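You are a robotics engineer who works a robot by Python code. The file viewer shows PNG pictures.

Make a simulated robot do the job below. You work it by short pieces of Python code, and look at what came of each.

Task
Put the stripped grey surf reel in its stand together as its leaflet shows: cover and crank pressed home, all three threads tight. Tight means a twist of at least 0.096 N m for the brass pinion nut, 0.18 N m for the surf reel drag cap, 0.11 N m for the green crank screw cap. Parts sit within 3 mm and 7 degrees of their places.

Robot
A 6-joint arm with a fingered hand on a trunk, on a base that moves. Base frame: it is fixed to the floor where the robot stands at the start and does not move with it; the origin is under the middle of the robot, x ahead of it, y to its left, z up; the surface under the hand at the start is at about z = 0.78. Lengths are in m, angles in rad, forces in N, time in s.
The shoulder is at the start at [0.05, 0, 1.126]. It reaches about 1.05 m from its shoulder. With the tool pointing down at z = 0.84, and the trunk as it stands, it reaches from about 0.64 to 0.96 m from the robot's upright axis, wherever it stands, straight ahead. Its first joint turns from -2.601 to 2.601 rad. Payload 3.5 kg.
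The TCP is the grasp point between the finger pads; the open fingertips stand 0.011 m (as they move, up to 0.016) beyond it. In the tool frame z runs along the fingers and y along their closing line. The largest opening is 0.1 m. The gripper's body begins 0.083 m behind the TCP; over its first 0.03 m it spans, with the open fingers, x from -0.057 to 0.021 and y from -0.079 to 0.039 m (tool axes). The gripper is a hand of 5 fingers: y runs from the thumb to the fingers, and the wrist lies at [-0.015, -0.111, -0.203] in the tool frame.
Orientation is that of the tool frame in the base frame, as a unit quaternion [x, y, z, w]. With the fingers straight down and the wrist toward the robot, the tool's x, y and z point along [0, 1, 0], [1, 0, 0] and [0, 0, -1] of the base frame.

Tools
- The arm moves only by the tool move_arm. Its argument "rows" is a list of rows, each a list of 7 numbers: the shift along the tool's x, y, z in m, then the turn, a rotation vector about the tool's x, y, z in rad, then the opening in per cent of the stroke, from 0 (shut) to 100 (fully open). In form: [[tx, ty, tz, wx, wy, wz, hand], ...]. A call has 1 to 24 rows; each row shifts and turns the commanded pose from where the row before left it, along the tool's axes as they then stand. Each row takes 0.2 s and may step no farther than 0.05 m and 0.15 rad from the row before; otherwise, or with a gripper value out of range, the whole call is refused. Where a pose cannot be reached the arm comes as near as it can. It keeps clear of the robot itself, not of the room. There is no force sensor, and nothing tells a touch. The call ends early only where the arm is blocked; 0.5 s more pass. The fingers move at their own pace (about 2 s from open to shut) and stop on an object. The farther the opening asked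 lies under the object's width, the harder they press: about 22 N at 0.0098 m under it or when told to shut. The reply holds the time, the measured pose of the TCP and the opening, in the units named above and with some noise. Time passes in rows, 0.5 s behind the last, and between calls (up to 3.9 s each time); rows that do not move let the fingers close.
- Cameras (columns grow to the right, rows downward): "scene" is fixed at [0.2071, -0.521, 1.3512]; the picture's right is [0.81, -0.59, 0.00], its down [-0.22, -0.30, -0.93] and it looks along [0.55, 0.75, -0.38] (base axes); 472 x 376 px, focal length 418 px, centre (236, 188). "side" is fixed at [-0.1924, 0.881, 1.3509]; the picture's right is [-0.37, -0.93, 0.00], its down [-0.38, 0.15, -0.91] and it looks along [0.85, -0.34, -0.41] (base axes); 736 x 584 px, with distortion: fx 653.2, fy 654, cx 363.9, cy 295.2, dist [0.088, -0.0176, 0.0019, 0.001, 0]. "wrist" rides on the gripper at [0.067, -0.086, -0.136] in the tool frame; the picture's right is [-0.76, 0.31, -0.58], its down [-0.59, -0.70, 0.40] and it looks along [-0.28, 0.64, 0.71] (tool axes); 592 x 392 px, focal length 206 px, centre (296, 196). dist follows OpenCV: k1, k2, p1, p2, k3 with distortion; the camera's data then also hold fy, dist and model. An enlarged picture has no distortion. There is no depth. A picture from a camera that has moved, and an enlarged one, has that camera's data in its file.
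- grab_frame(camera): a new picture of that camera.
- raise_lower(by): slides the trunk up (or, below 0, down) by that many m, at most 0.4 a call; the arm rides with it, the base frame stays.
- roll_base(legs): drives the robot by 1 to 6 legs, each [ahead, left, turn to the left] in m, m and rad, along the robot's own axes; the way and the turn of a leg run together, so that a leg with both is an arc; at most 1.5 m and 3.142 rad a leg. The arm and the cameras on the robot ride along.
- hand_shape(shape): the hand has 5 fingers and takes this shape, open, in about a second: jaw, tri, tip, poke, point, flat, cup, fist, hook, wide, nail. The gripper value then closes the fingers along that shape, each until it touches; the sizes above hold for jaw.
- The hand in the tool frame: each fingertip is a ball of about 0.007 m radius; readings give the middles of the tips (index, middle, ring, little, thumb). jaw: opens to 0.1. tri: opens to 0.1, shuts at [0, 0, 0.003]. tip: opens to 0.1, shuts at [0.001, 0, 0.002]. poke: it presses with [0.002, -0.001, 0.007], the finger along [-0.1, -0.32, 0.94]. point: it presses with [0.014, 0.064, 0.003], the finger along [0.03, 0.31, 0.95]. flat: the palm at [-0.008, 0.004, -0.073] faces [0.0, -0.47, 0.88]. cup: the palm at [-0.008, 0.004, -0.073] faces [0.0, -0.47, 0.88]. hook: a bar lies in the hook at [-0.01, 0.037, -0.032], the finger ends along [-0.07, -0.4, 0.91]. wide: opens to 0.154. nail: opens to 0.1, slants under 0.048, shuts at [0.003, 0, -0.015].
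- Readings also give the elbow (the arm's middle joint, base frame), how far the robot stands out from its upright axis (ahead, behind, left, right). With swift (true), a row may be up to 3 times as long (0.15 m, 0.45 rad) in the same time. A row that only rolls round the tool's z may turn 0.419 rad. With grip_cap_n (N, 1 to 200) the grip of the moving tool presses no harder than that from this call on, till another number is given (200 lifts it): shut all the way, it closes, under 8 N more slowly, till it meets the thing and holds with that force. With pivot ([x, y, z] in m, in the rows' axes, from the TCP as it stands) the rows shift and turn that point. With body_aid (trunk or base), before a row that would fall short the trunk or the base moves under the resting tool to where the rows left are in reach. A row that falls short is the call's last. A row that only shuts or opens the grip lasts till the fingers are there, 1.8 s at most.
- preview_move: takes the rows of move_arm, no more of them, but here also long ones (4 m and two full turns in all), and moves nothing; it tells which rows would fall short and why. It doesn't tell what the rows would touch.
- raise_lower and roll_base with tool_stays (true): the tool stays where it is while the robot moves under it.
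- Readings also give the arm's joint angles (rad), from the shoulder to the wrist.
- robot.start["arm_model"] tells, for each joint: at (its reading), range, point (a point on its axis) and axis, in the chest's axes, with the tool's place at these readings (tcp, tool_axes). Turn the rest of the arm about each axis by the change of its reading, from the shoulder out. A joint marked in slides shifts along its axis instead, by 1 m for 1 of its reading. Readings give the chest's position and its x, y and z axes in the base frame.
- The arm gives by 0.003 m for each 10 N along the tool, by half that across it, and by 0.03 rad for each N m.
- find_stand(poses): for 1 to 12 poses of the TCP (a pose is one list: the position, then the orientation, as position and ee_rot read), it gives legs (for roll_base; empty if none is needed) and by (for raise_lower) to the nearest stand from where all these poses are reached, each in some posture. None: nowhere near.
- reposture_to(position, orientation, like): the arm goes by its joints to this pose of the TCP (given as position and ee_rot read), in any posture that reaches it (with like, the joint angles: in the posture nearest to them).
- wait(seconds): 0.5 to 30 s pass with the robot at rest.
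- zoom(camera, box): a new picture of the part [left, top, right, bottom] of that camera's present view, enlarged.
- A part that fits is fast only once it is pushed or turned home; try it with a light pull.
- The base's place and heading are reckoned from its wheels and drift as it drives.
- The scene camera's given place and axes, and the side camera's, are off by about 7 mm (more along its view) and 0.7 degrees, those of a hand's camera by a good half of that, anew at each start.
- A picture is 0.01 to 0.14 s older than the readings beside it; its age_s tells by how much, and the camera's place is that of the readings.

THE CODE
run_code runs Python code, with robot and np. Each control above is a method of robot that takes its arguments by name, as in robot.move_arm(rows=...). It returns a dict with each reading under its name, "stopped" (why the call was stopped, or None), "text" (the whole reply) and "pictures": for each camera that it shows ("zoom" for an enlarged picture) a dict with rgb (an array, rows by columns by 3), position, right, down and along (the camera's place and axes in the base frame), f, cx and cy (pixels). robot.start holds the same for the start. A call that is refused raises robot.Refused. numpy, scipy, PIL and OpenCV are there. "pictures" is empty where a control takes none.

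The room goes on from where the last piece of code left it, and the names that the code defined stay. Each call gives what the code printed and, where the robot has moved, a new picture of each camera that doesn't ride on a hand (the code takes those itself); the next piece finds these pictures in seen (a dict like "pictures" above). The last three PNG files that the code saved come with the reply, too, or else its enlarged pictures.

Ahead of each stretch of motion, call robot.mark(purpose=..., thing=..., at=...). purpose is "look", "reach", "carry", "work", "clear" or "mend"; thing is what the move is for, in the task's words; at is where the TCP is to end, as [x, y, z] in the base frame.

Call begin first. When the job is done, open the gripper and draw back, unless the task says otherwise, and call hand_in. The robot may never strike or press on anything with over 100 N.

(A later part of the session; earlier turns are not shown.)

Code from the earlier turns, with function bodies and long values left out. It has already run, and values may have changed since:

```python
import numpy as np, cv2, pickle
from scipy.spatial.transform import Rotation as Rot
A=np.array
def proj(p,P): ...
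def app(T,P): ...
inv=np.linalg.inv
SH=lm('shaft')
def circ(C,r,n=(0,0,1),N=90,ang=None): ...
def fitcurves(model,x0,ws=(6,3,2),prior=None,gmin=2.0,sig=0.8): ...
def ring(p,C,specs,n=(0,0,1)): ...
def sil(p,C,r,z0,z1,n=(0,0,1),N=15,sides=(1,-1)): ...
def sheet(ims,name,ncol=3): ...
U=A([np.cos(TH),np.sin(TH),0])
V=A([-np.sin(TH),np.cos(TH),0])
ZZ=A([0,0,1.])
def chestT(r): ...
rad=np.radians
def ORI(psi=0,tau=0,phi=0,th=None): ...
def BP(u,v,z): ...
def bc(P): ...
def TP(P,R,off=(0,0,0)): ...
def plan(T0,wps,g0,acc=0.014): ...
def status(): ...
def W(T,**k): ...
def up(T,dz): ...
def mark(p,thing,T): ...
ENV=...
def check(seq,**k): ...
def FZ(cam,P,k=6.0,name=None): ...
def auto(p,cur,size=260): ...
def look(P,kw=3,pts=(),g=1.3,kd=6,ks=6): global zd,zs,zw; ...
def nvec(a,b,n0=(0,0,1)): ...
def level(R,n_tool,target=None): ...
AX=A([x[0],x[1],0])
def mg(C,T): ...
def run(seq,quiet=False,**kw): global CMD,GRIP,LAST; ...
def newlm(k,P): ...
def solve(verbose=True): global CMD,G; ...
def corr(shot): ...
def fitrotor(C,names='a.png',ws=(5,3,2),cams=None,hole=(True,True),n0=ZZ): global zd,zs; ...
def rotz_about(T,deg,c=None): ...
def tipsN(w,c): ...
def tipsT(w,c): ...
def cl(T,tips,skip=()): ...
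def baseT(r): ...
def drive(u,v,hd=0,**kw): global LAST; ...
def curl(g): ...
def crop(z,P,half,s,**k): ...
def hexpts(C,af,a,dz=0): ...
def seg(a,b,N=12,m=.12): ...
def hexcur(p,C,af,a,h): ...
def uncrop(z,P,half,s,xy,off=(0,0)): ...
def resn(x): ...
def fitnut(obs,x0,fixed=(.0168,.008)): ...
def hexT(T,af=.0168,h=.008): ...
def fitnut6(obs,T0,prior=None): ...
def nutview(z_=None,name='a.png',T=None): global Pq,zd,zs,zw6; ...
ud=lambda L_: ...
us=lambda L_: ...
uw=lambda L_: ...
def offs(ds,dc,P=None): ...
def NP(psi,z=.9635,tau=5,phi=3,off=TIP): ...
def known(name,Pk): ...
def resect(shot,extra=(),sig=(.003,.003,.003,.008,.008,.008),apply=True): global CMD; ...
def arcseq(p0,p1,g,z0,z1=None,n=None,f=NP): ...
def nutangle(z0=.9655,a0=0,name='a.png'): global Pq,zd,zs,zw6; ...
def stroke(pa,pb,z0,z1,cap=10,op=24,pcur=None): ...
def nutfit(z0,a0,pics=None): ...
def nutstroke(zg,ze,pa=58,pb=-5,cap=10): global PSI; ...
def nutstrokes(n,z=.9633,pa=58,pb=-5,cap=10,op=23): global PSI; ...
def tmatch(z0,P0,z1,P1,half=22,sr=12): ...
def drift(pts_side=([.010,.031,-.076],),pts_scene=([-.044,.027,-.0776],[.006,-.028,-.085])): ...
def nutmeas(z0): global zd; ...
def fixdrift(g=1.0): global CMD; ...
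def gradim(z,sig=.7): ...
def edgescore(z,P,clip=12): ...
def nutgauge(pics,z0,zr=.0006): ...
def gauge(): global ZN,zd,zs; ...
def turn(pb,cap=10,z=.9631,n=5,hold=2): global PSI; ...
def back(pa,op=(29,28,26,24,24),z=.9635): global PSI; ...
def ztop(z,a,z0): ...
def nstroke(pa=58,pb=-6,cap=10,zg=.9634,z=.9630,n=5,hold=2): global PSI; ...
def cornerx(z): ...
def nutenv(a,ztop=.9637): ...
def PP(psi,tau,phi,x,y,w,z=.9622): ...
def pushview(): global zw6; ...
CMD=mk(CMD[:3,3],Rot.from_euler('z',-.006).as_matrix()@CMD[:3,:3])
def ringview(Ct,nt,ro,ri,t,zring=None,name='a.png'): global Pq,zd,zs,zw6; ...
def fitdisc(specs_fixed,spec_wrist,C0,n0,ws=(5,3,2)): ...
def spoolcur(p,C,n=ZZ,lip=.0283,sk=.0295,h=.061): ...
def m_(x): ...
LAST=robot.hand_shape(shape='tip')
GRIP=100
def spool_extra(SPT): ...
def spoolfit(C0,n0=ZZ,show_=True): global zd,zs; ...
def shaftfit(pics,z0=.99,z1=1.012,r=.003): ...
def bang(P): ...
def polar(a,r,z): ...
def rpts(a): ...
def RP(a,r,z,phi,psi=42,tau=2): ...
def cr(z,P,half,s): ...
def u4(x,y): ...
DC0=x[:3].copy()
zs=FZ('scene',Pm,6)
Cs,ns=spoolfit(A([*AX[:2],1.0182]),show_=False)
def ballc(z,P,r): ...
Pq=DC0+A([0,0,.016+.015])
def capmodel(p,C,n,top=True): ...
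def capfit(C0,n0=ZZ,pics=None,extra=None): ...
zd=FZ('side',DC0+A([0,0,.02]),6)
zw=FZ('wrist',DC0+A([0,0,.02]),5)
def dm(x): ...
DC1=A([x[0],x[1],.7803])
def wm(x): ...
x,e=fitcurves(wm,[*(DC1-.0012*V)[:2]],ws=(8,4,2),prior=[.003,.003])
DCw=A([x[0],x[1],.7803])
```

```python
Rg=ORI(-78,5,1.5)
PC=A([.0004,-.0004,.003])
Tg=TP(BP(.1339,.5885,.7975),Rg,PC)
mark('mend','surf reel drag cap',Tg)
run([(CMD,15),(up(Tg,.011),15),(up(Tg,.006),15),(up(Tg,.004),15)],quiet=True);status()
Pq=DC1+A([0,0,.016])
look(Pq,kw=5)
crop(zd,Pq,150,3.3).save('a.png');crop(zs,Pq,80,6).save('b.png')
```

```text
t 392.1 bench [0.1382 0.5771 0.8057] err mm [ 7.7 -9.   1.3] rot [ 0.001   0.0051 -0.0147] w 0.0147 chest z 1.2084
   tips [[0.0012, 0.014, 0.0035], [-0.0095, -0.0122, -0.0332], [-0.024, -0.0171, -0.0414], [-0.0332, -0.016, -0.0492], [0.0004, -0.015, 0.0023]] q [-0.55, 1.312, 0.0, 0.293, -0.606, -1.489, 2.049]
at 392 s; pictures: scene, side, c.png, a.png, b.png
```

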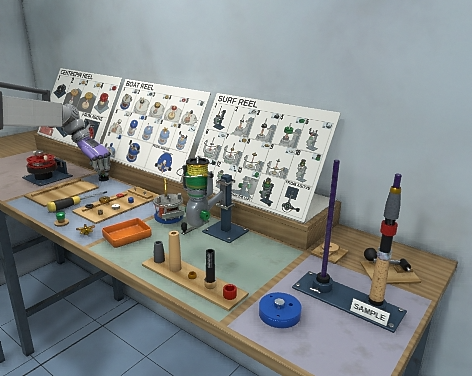

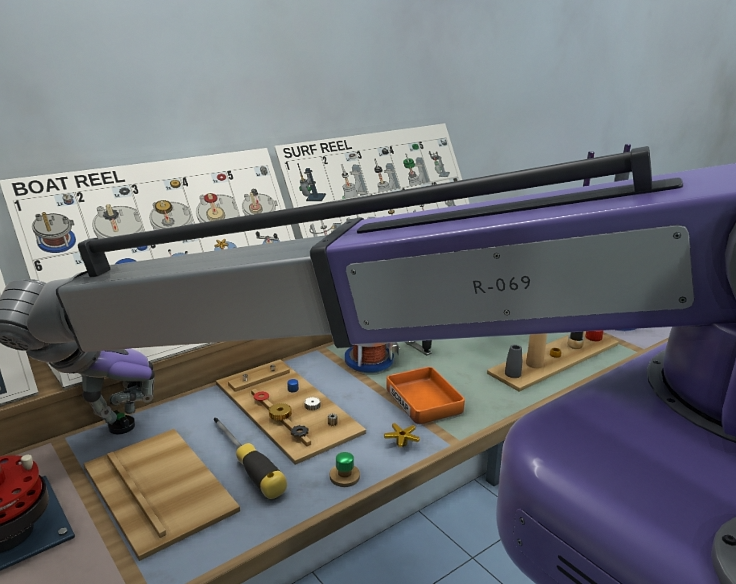

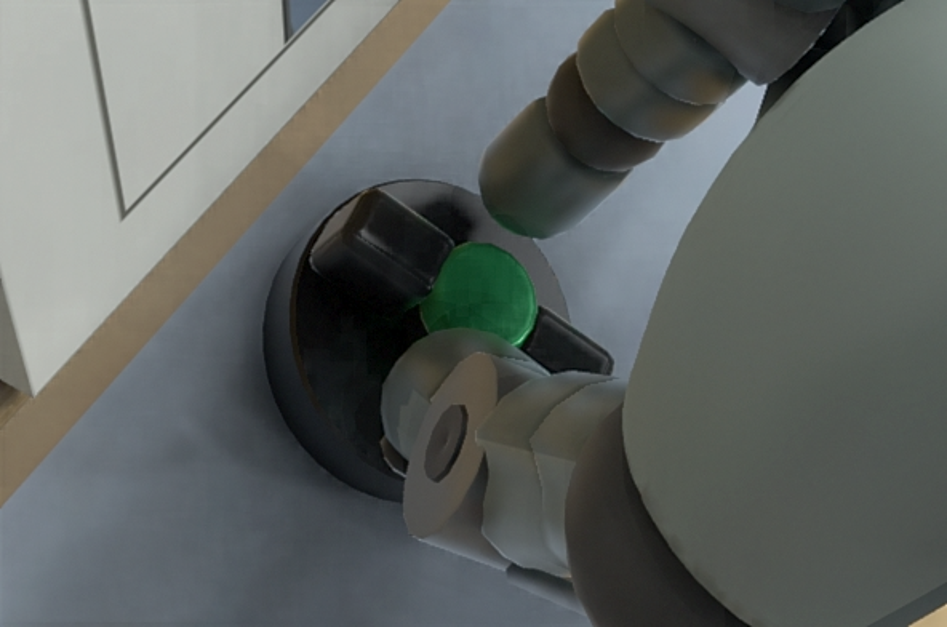

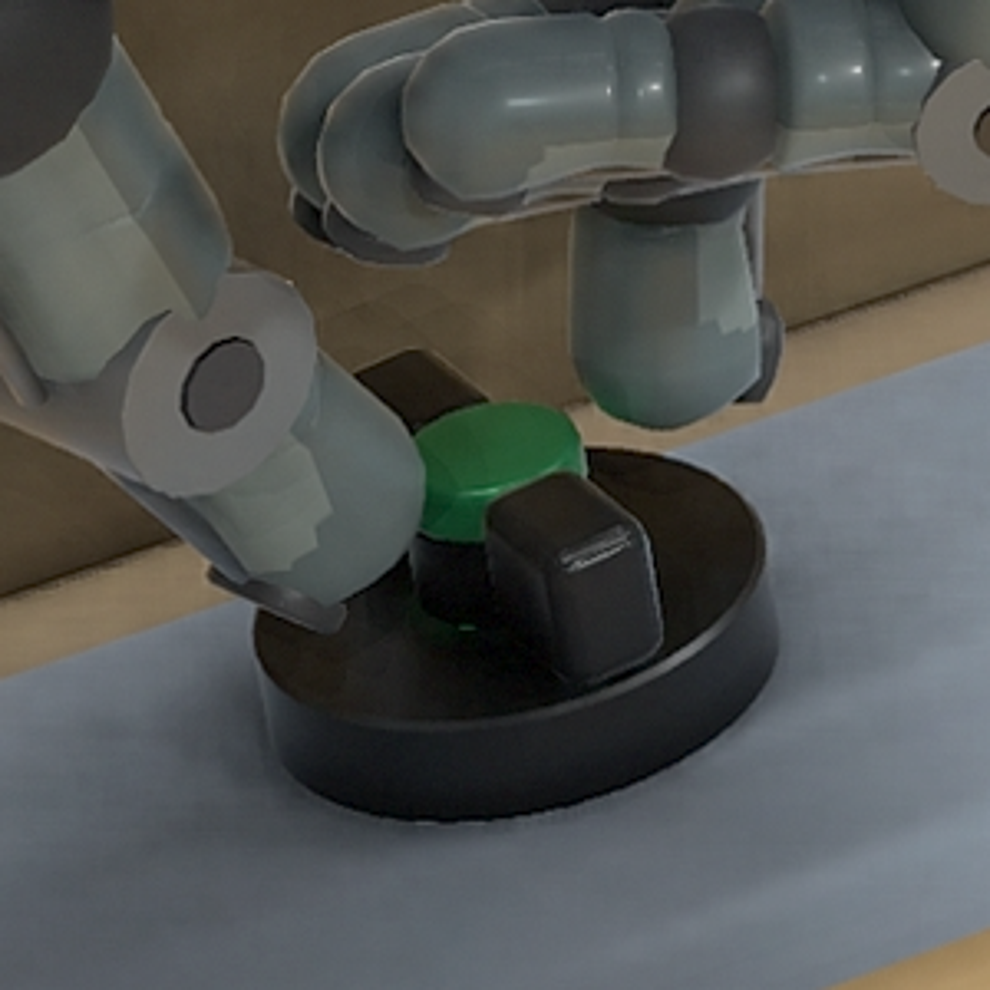

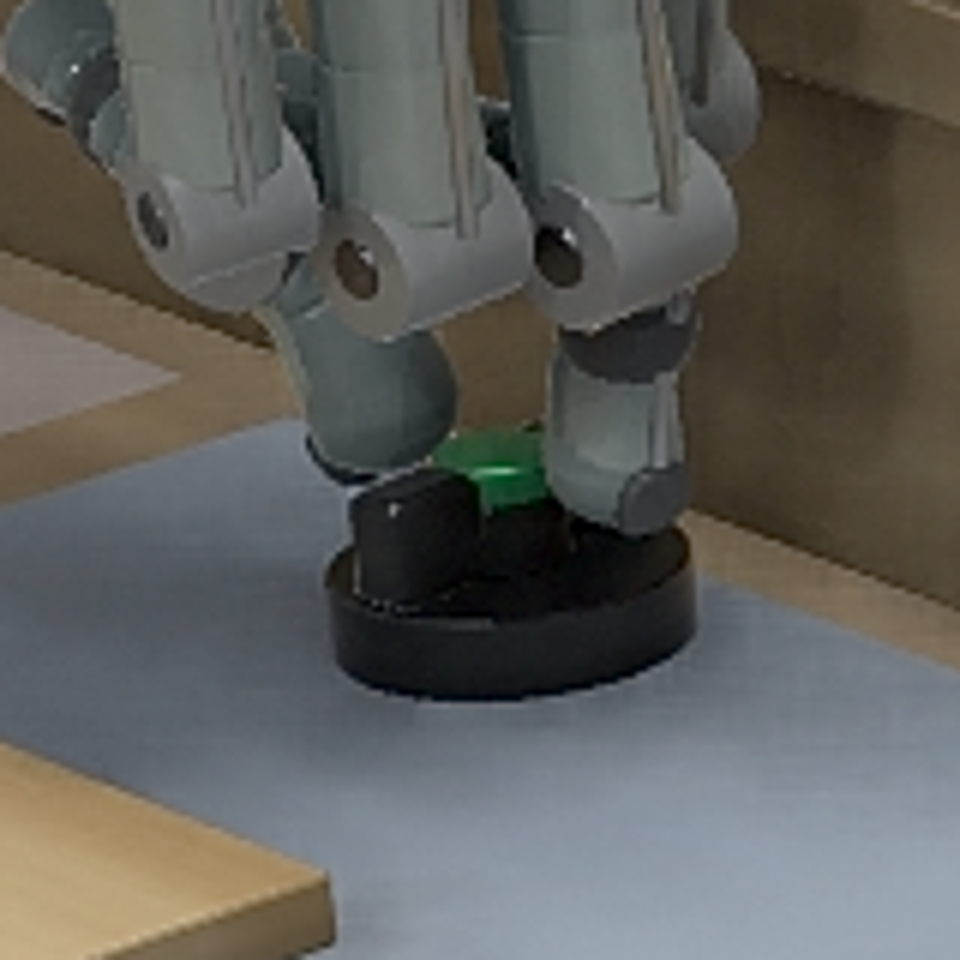

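```python
T=Tg.copy();T[:3,3]+=.0003*CMD[:3,1]
run([(up(T,.002),15),(up(T,.0006),15),(T,15)],quiet=True);status()
look(Pq,kw=5)
crop(zd,Pq,150,3.3).save('a.png');crop(zs,Pq,80,6).save('b.png')
```

```text
t 393.0 bench [0.1381 0.5751 0.8014] err mm [  7.9 -10.8   1. ] rot [ 0.001   0.0051 -0.0147] w 0.0147 chest z 1.2084
   tips [[0.0012, 0.014, 0.0035], [-0.0095, -0.0122, -0.0332], [-0.024, -0.0171, -0.0414], [-0.0332, -0.016, -0.0492], [0.0004, -0.015, 0.0023]] q [-0.548, 1.307, 0.0, 0.293, -0.606, -1.484, 2.053]
at 393 s; pictures: scene, side, c.png, a.png, b.png
```

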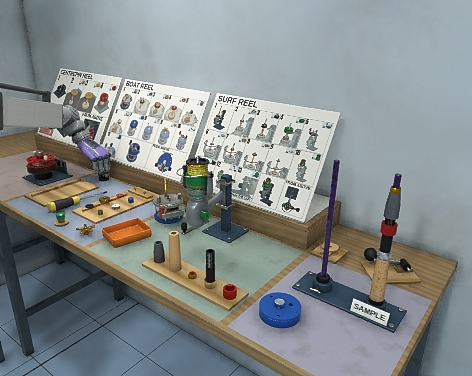

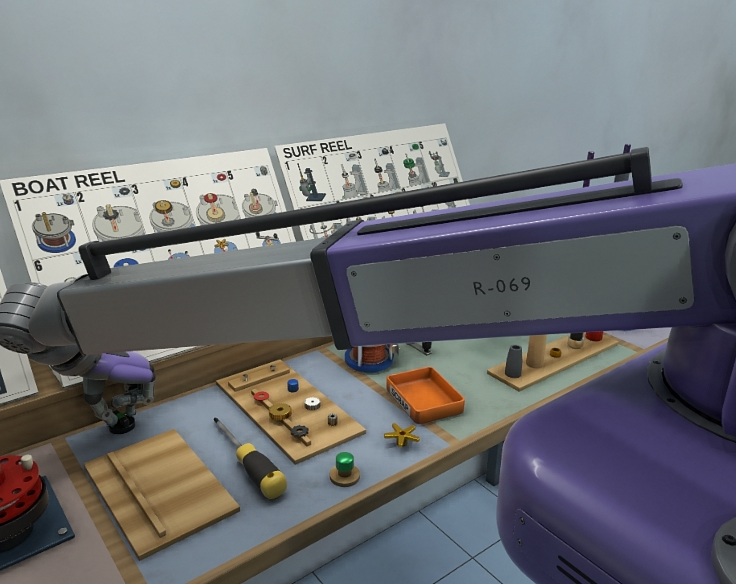

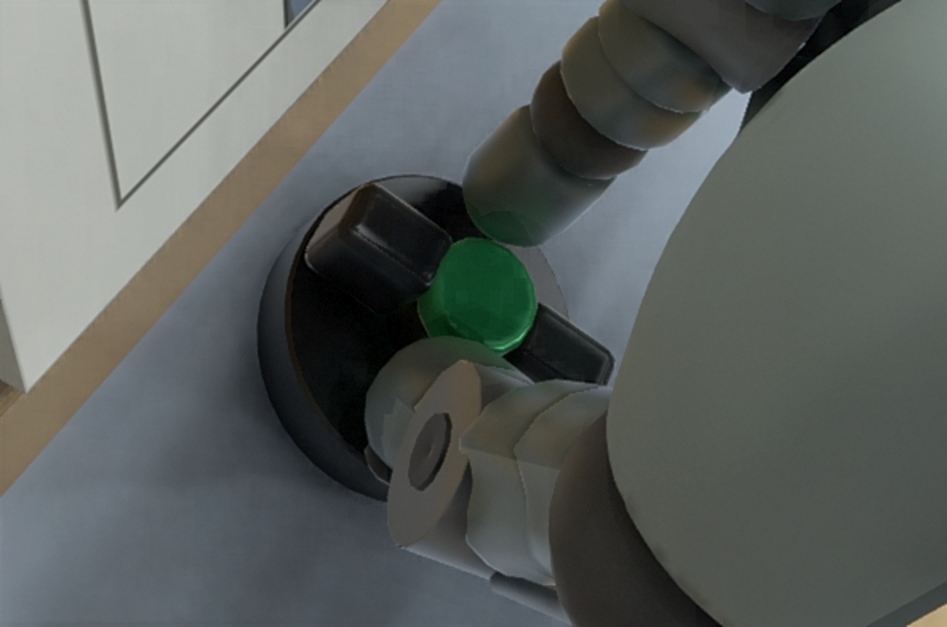

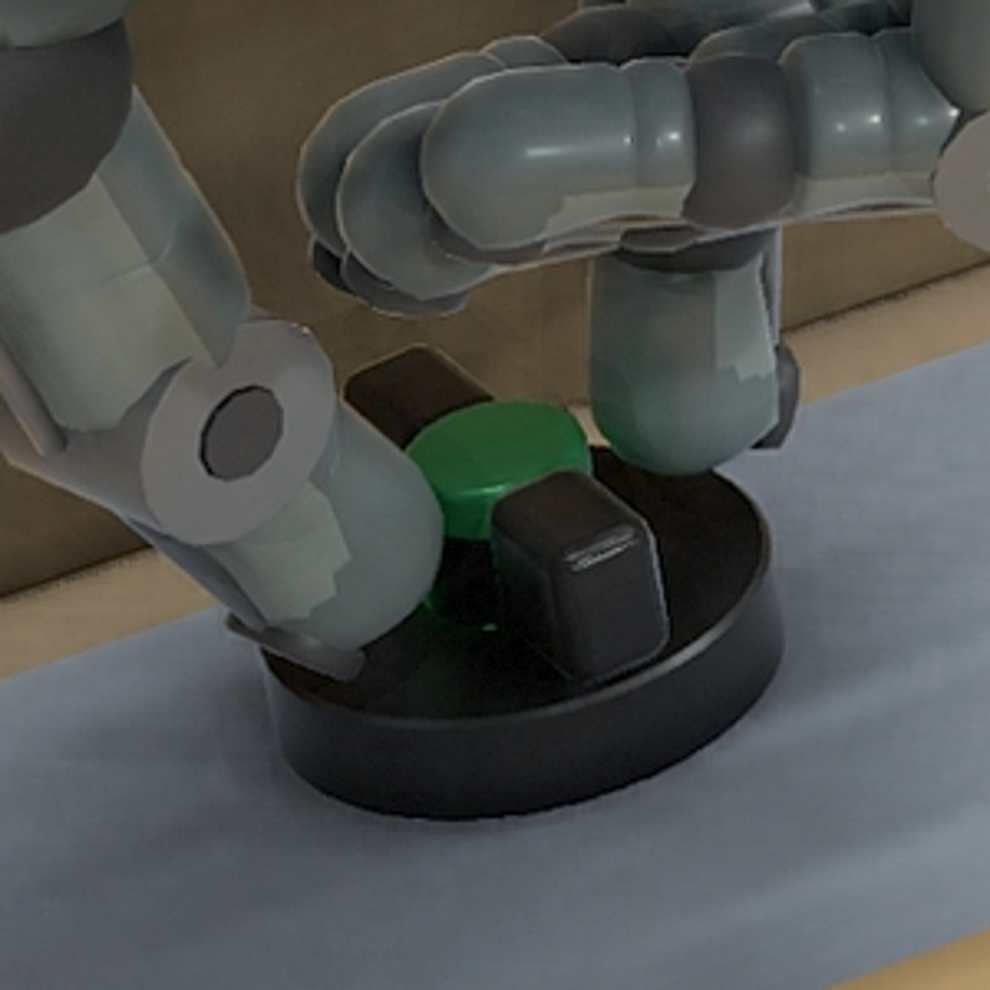

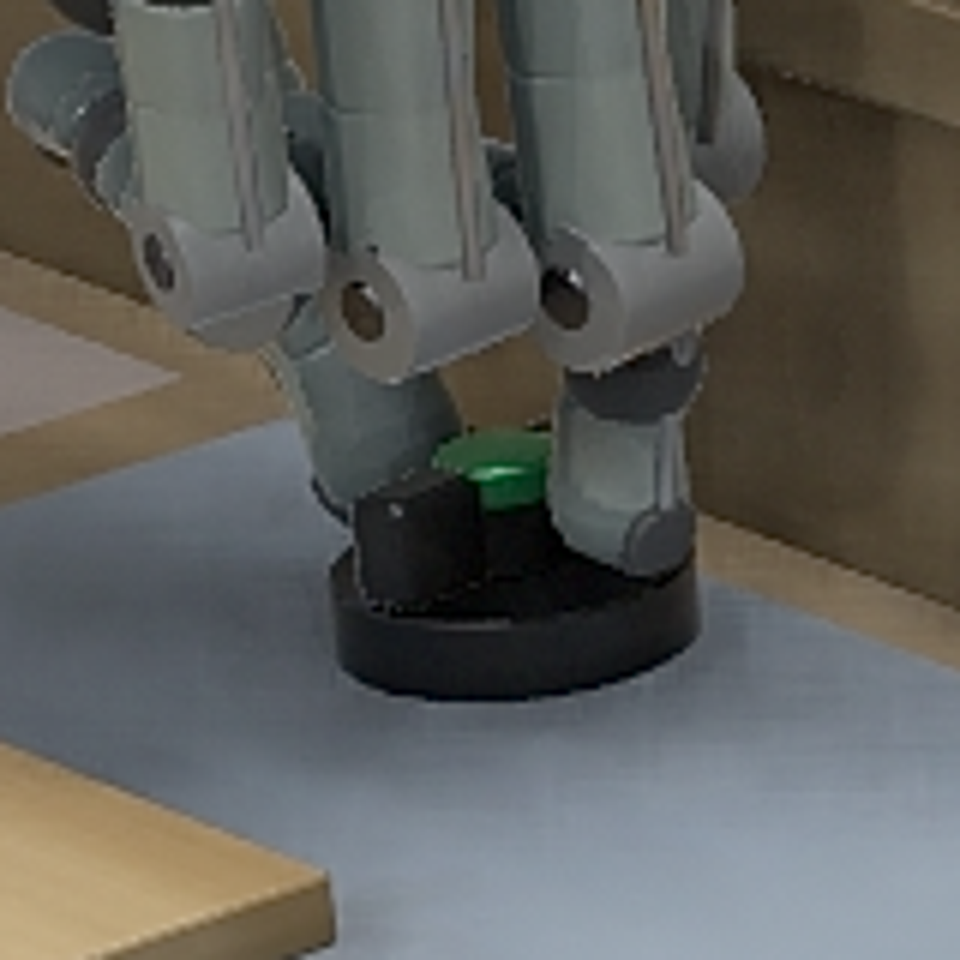

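```python
T=up(CMD,-.0012)
run([(T,15),(T,15),(T,0),(T,0),(T,0)],quiet=True,grip_cap_n=10);status()
look(Pq,kw=5)
crop(zd,Pq,150,3.3).save('a.png');crop(zs,Pq,80,6).save('b.png')
```

```text
t 394.8 bench [0.1391 0.5761 0.8012] err mm [ 8.6 -9.6  2. ] rot [ 0.0015  0.0031 -0.0147] w 0.0084 chest z 1.2084
   tips [[0.001, 0.0102, 0.0019], [-0.0079, -0.0157, -0.0437], [-0.0227, -0.0194, -0.0516], [-0.0303, -0.0179, -0.0595], [-0.0005, -0.0119, 0.0025]] q [-0.55, 1.306, 0.0, 0.293, -0.606, -1.484, 2.053]
at 395 s; pictures: scene, side, c.png, a.png, b.png
```

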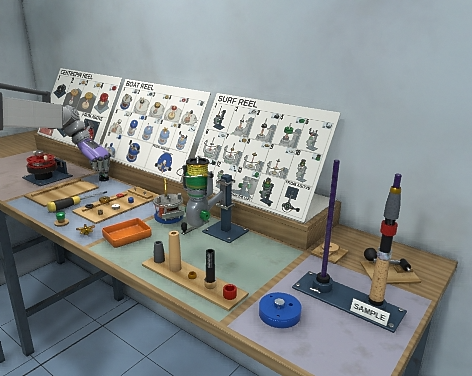

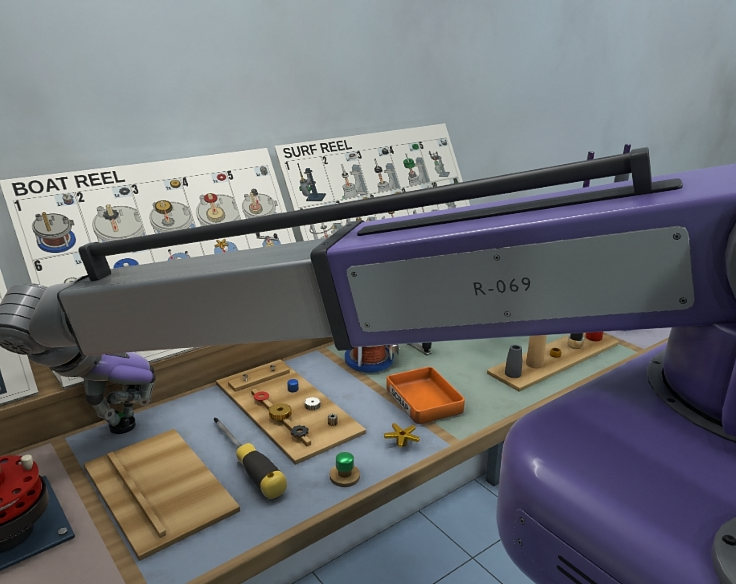

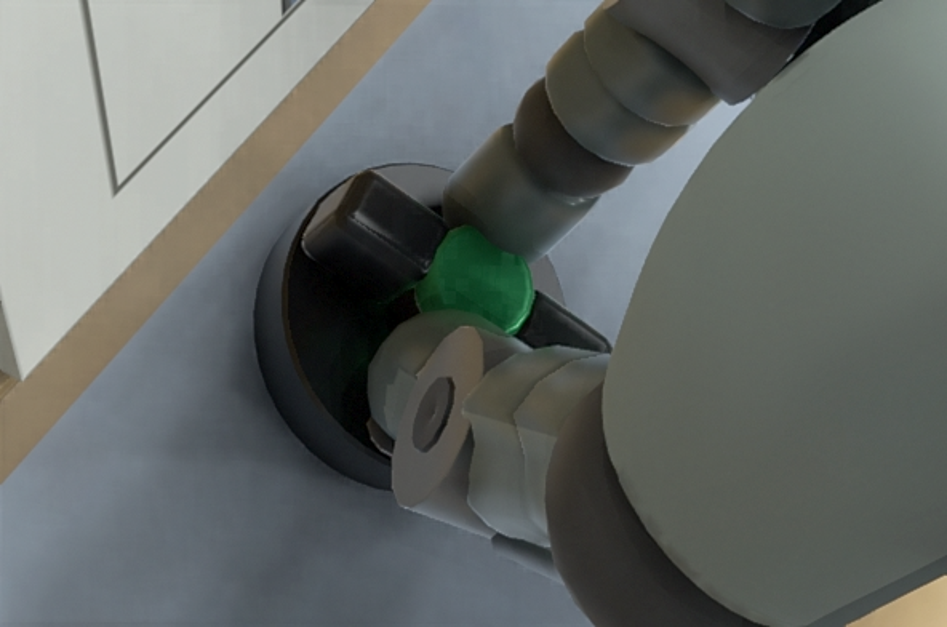

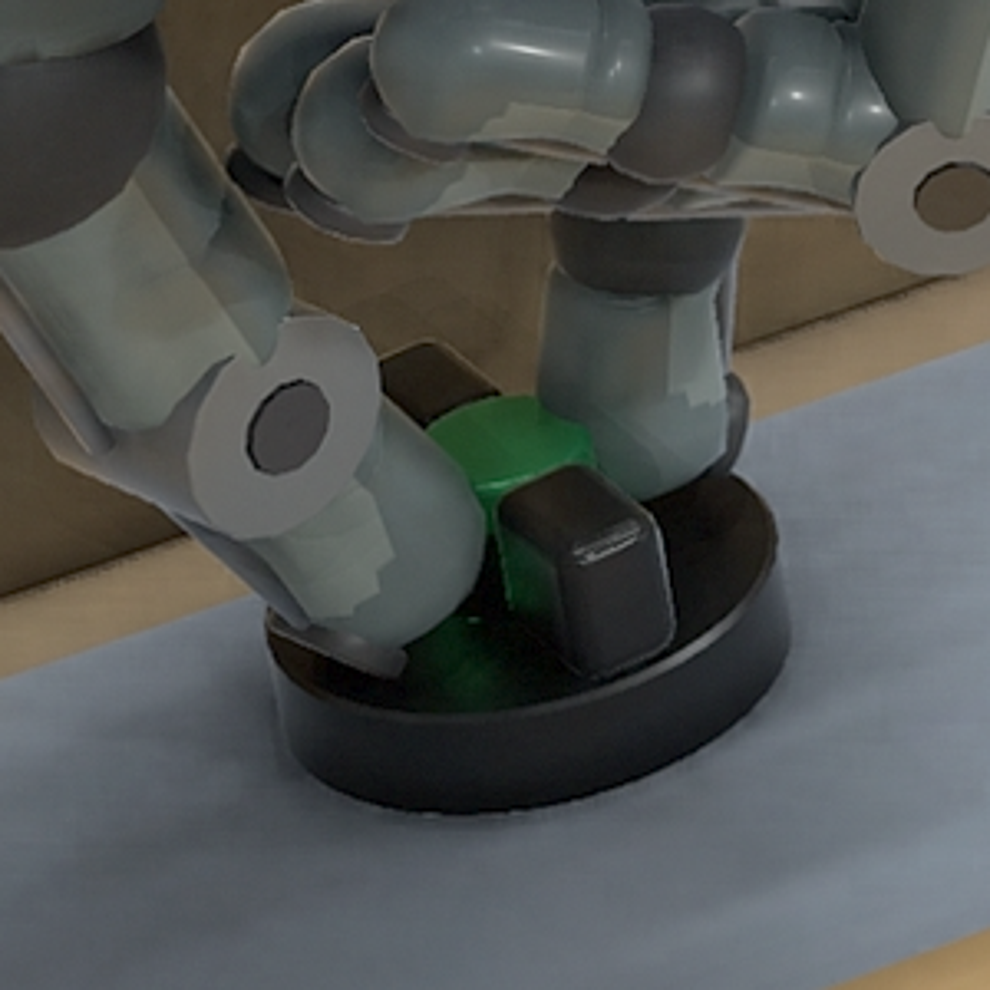

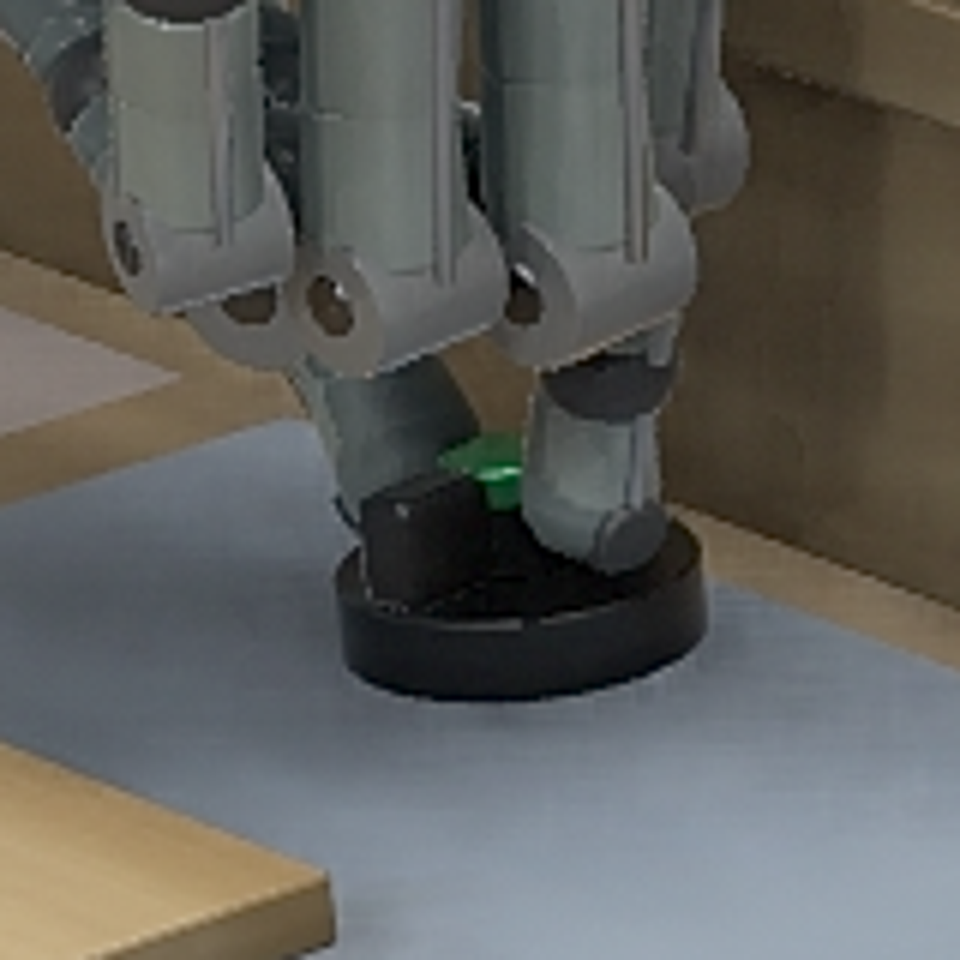

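```python
mark('carry','surf reel drag cap',A([*AX[:2],1.04]))
Tgrip=CMD.copy()
run([(up(CMD,d),0) for d in (.003,.008,.016)],quiet=True);status()
Pq=DC1+A([0,0,.016+.015])
look(Pq,kw=5)
Cc,nc,cur=capfit(DC1+A([0,0,.015])-.0008*V)
sheet([auto(p,[c for c in cur if c[0] is p],600) for p in (zd,zs)],'a.png',2)
crop(zd,Pq,150,3.3).save('b.png')
```

```text
t 395.9 bench [0.1388 0.577  0.8164] err mm [ 8.1 -8.8  1.2] rot [ 0.0015  0.0031 -0.0147] w 0.0094 chest z 1.2084
   tips [[0.001, 0.0102, 0.0019], [-0.0079, -0.0152, -0.05], [-0.0229, -0.019, -0.0551], [-0.0323, -0.0171, -0.0623], [-0.0005, -0.0119, 0.0025]] q [-0.55, 1.326, 0.0, 0.29, -0.606, -1.499, 2.042]
cap [0.1345 0.5892 0.7948] tilt [ 1.2 -0.7] 0.2375833941194343
at 396 s; pictures: scene, side, c.png, a.png, b.png
```

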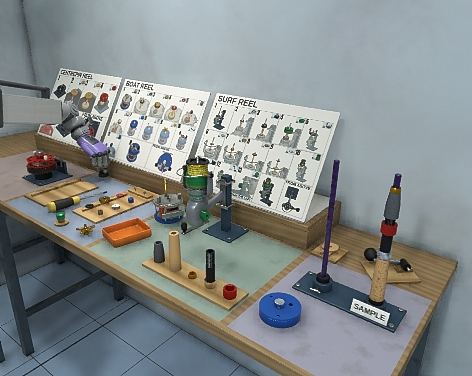

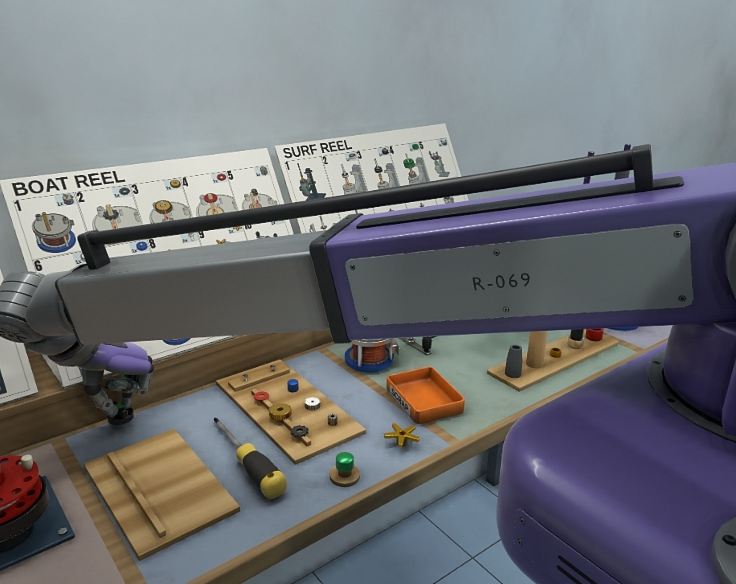

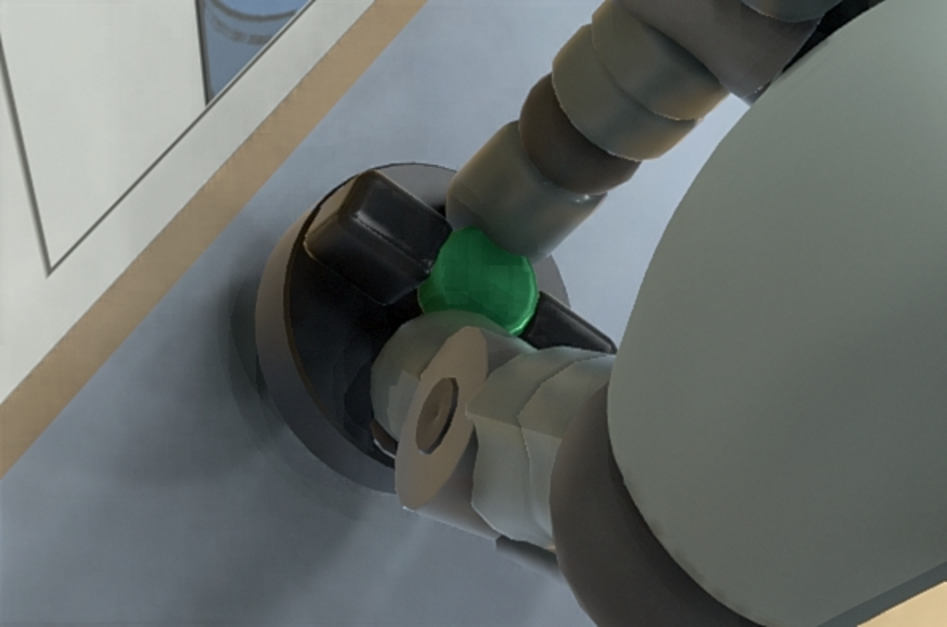

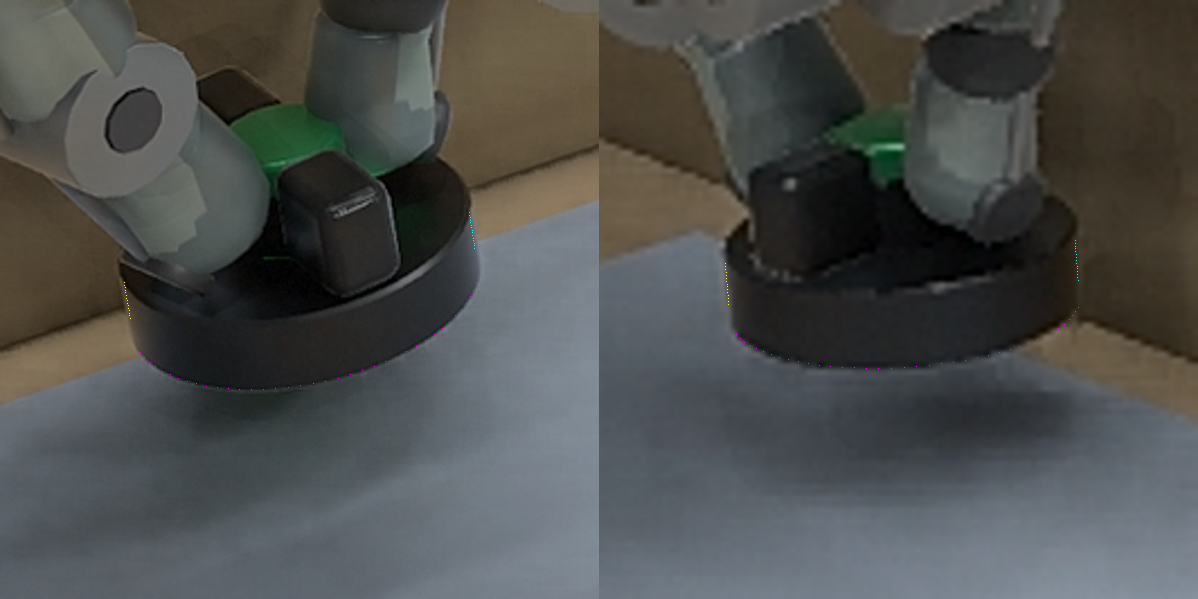

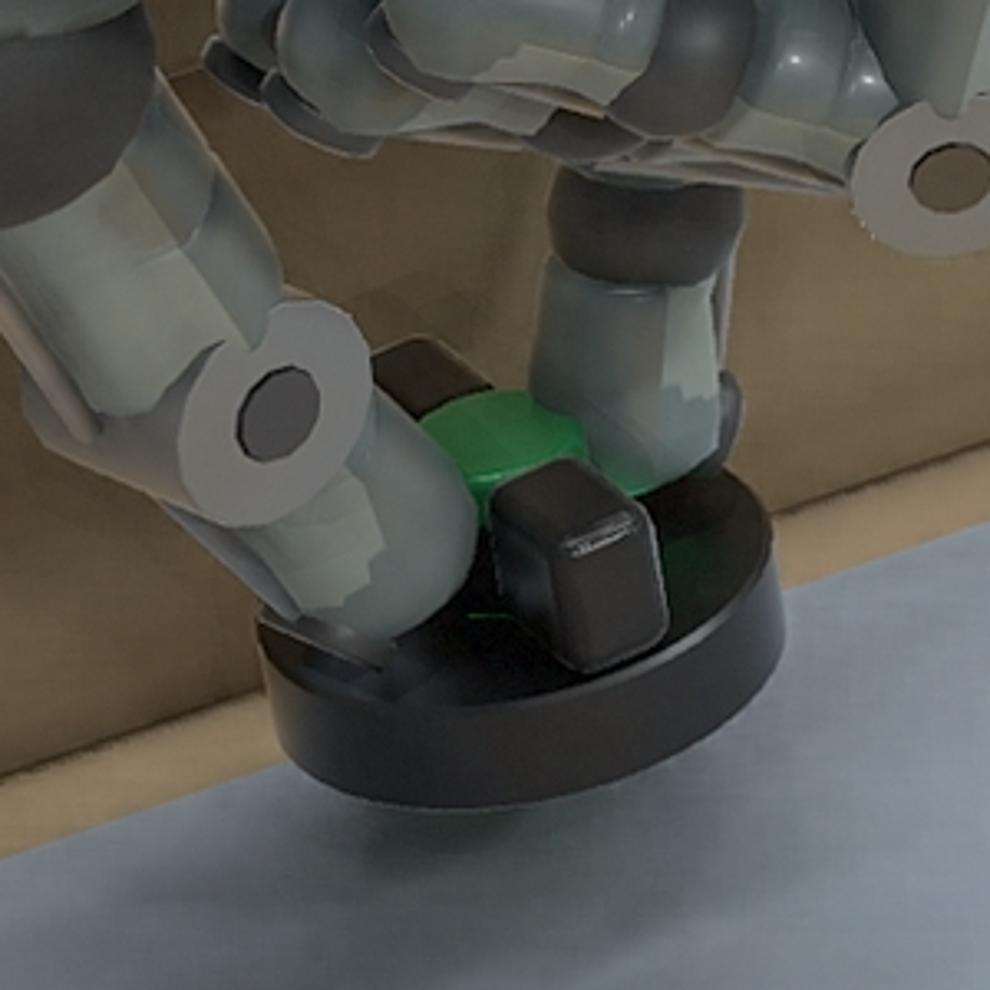

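```python
CPT=app(inv(CMD),Cc+A([0,0,0])-.001*V);nT=CMD[:3,:3].T@ns if False else CMD[:3,:3].T@ZZ
print(CPT)
Rz=lambda a: Rot.from_rotvec([0,0,rad(a)]).as_matrix()
R0=CMD[:3,:3].copy()
Rp=Rz(98)@R0
Tov=TP(A([*AX[:2],1.0282+.009]),Rp,CPT)
wps=[W(TP(BP(.12,.575,.86),R0,CPT)),W(TP(BP(.05,.42,1.0),Rz(30)@R0,CPT)),W(TP(BP(.01,.12,1.06),Rz(80)@R0,CPT)),W(Tov)]
seq=plan(CMD,wps,GRIP,acc=.012)
EXC=A([[*(CPT+A([.013*np.cos(a),.013*np.sin(a),-.004])),.005] for a in np.arange(0,6.2,.78)])
check(seq,extra=EXC,top=6,tips=tipsT(.009,curl(0)))
print([round(mg(chestT(LAST),TP(A([*AX[:2],1.018]),Rz(a)@Rp,CPT)),2) for a in range(0,-131,-10)])
```

```text
[-0.0006  0.0001  0.0204]
19 rows; margin -0.02 dq max [0.12 0.05 0.   0.04 0.17 0.09 0.28] end q [ 0.64  1.66  0.    0.11  0.57 -1.39 -1.  ]
  clear [('held', 'dragcap', 2.0, 0), ('held', 'shaft', 7.7, 17), ('held', 'shelf', 12.5, 0), ('index', 'dragcap', 14.4, 0), ('thumb', 'dragcap', 14.8, 0), ('held', 'spool', 16.8, 18)]
[np.float64(0.24), np.float64(0.46), np.float64(0.37), np.float64(0.3), np.float64(0.25), np.float64(0.21), np.float64(0.18), np.float64(0.18), np.float64(0.2), np.float64(0.24), np.float64(0.3), np.float64(0.37), np.float64(0.45), np.float64(0.44)]
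at 396 s; pictures: none, as the robot has not moved
```

```python
print([round(float(mg(chestT(LAST),T)),2) for T,g in seq])
Rp=Rz(90)@R0
Tov=TP(A([*AX[:2],1.0282+.009]),Rp,CPT)
wps=[W(TP(BP(.12,.575,.86),R0,CPT)),W(TP(BP(.07,.42,.99),Rz(25)@R0,CPT)),W(TP(BP(.025,.12,1.05),Rz(72)@R0,CPT)),W(Tov)]
seq=plan(CMD,wps,GRIP,acc=.012)
print([round(float(mg(chestT(LAST),T)),2) for T,g in seq])
check(seq,extra=EXC,top=6,tips=tipsT(.009,curl(0)),skip=('dragcap',))
```

```text
[0.23, 0.29, 0.4, 0.5, 0.56, 0.61, 0.46, 0.29, 0.15, 0.05, -0.01, -0.02, 0.01, 0.08, 0.19, 0.33, 0.44, 0.29, 0.22]
[0.23, 0.29, 0.39, 0.49, 0.54, 0.59, 0.55, 0.39, 0.25, 0.15, 0.08, 0.05, 0.07, 0.12, 0.2, 0.3, 0.39, 0.45, 0.48]
19 rows; margin 0.05 dq max [0.12 0.04 0.   0.04 0.16 0.09 0.27] end q [ 0.64  1.66  0.    0.1   0.53 -1.32 -0.87]
  clear [('held', 'shaft', 6.9, 17), ('held', 'shelf', 12.5, 0), ('held', 'spool', 16.8, 18), ('index', 'shelf', 17.0, 0), ('index', 'shaft', 19.2, 18), ('thumb', 'shaft', 19.7, 18)]
at 396 s; pictures: none, as the robot has not moved
```

```python
run(seq,quiet=True);status()
del ENV['dragcap']
Pq=SH+A([0,0,.012])
look(Pq,kw=4,pts=[SH,app(CMD,CPT)])
```

```text
t 400.8 bench [-0.003  -0.0104  1.0588] err mm [-0.8 -9.9  1.2] rot [-0.0002  0.0025 -0.0191] w 0.0051 chest z 1.2085
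   tips [[0.001, 0.0102, 0.0019], [-0.0079, -0.0152, -0.05], [-0.0229, -0.019, -0.0551], [-0.0314, -0.0166, -0.0626], [-0.0005, -0.0119, 0.0025]] q [0.649, 1.667, 0.0, 0.098, 0.522, -1.321, -0.864]
at 401 s; pictures: scene, side, a.png, b.png, c.png
```

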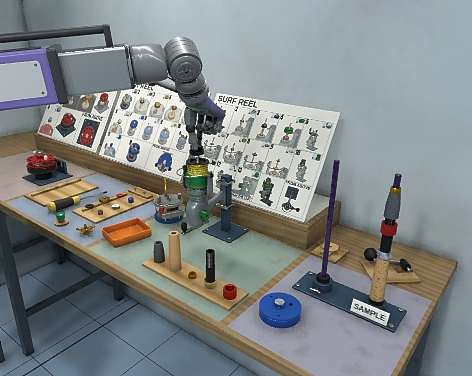

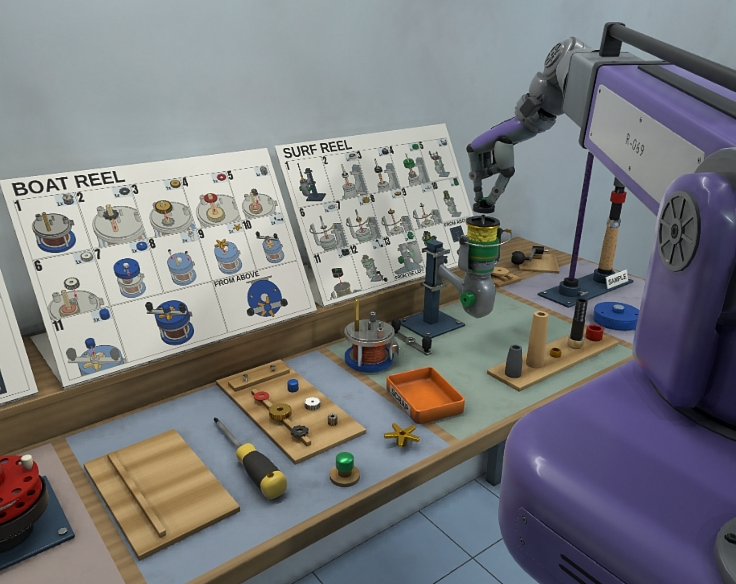

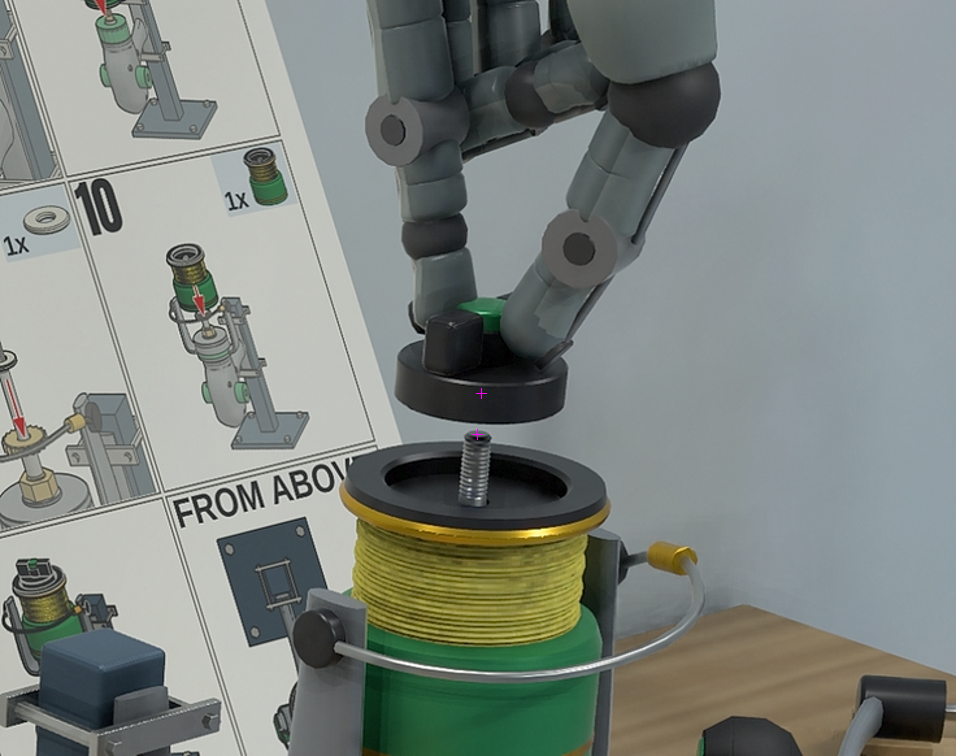

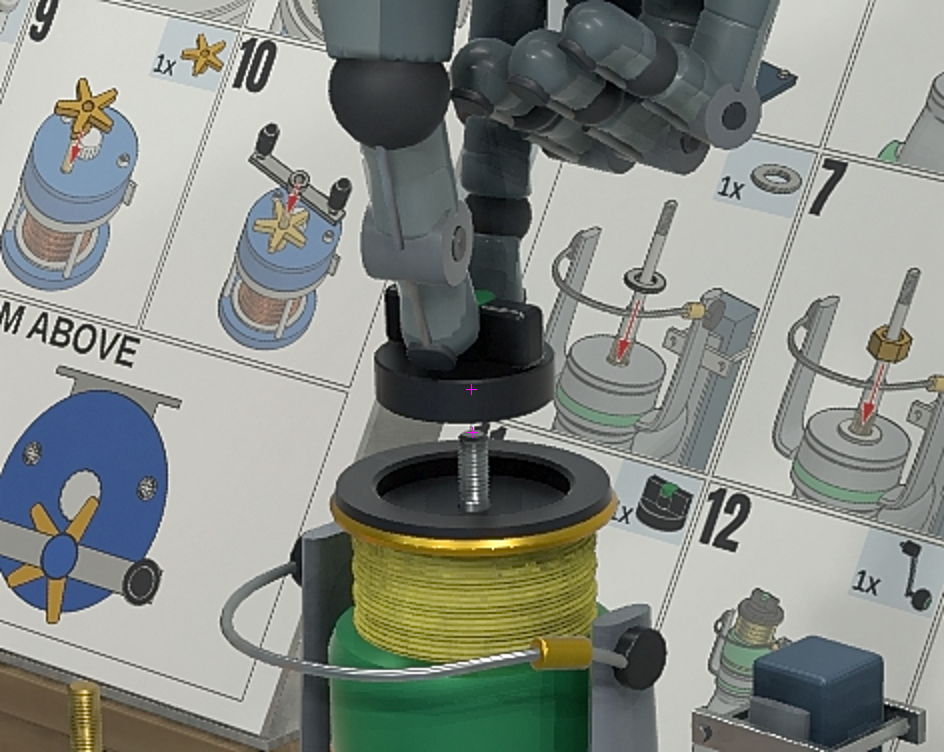

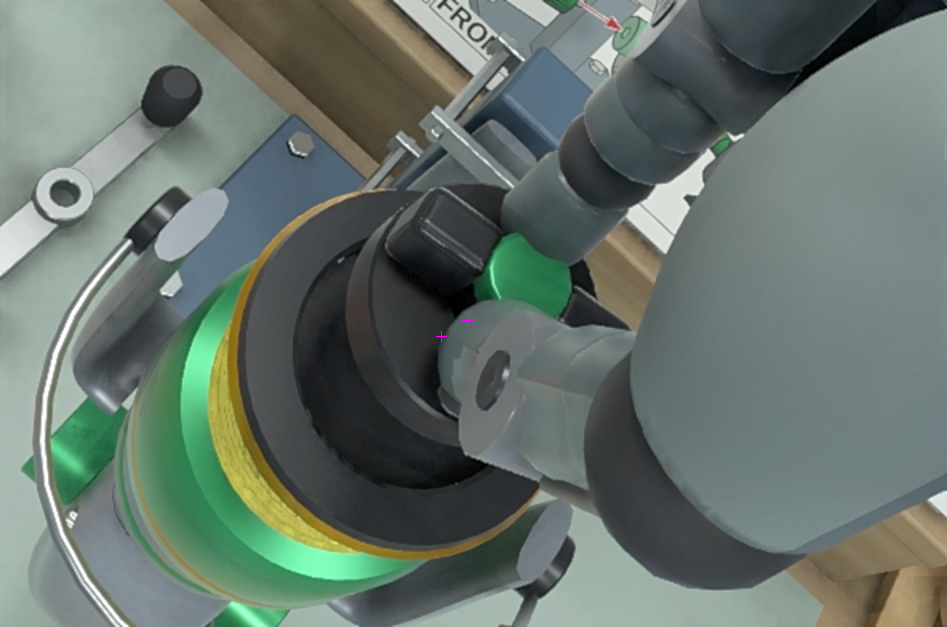

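```python
Cc,nc,cur=capfit(app(CMD,CPT))
xs=shaftfit([zd,zs],z0=1.0205,z1=1.026)
sheet([auto(p,[c for c in cur if c[0] is p],600) for p in (zd,zs)],'a.png',2)
# tilt check with the wrist picture
def ex(C,n): return []
Cw,nw,dw,e=fitdisc([(zd,[(.0176,0,[(-80,80)])]),(zs,[(.0176,0,[(-80,80)])])],(zw,[(.0176,0,[(-40,30)]),(.0176,.0086,[(-30,30),(100,125)])]),Cc,nc)
print(bc(Cw),np.degrees([nw@U,nw@V]),dw,e)
```

```text
cap [-0.0007  0.0013  1.0362] tilt [-0.9 -0.4] 0.2442769206586759
shaft [-0.0002  0.      1.    ] 0.002960974099112435 0.03707602489233519
[-0.0003  0.0012  1.0363] [-1.8007 -0.1655] [ 0.0005 -0.0005 -0.0001] 0.20430486530115888
at 401 s; pictures: a.png
```

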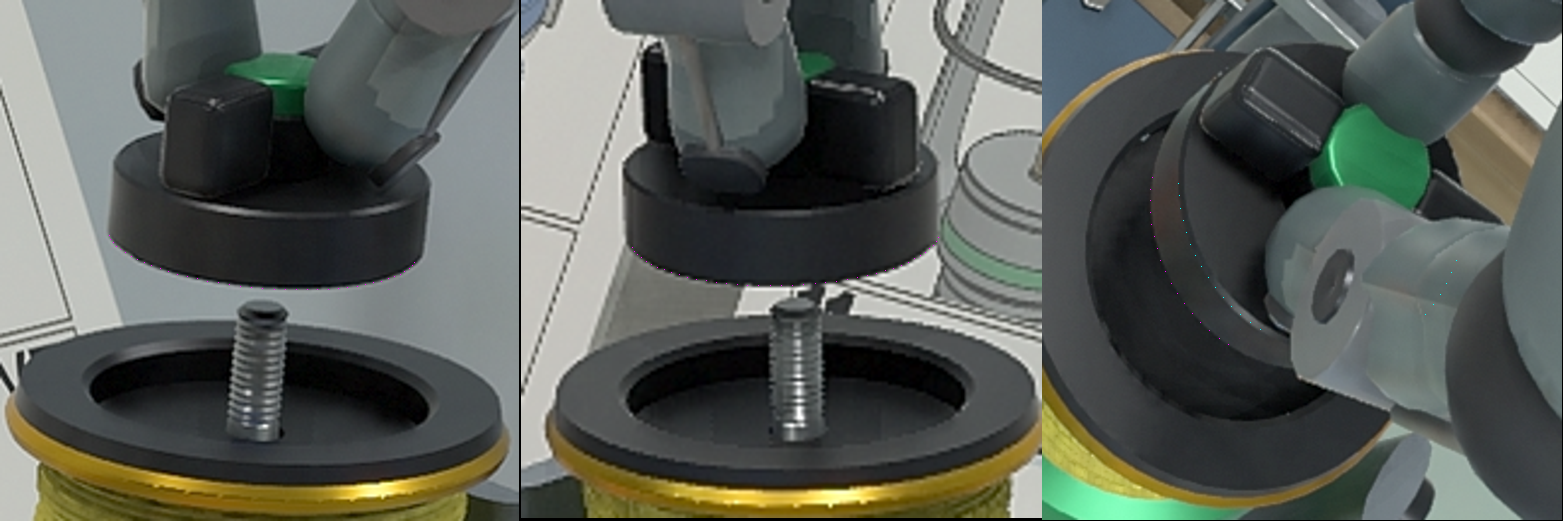

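```python
AXn=A([xs[0],xs[1]])
CPT=app(inv(CMD),Cc);nT=CMD[:3,:3].T@nc
Rl=level(CMD[:3,:3],nT)
run([(TP(A([*AXn,z]),Rl,CPT),0) for z in (1.0335,1.0305)],quiet=True);status()
def caplook(C0,n0=ZZ):
    global zd,zs
    zd=FZ('side',SH,6);zs=FZ('scene',SH,6)
    Cc,nc,cur=capfit(C0,n0)
    sheet([auto(p,[c for c in cur if c[0] is p],600) for p in (zd,zs)],'a.png',2)
    return Cc,nc
Cc,nc=caplook(app(CMD,CPT))
```

```text
t 401.7 bench [-0.0011 -0.0111  1.0536] err mm [ 0.  -9.3  1.7] rot [ 0.0021 -0.0015 -0.0113] w 0.0051 chest z 1.2085
   tips [[0.001, 0.0102, 0.0019], [-0.0079, -0.0152, -0.05], [-0.0229, -0.019, -0.0551], [-0.0314, -0.0166, -0.0626], [-0.0005, -0.0119, 0.0025]] q [0.644, 1.658, 0.0, 0.099, 0.51, -1.316, -0.866]
cap [0.0007 0.0005 1.0306] tilt [-0.1 -0.8] 0.24822117931238022
at 402 s; pictures: scene, side, a.png
```

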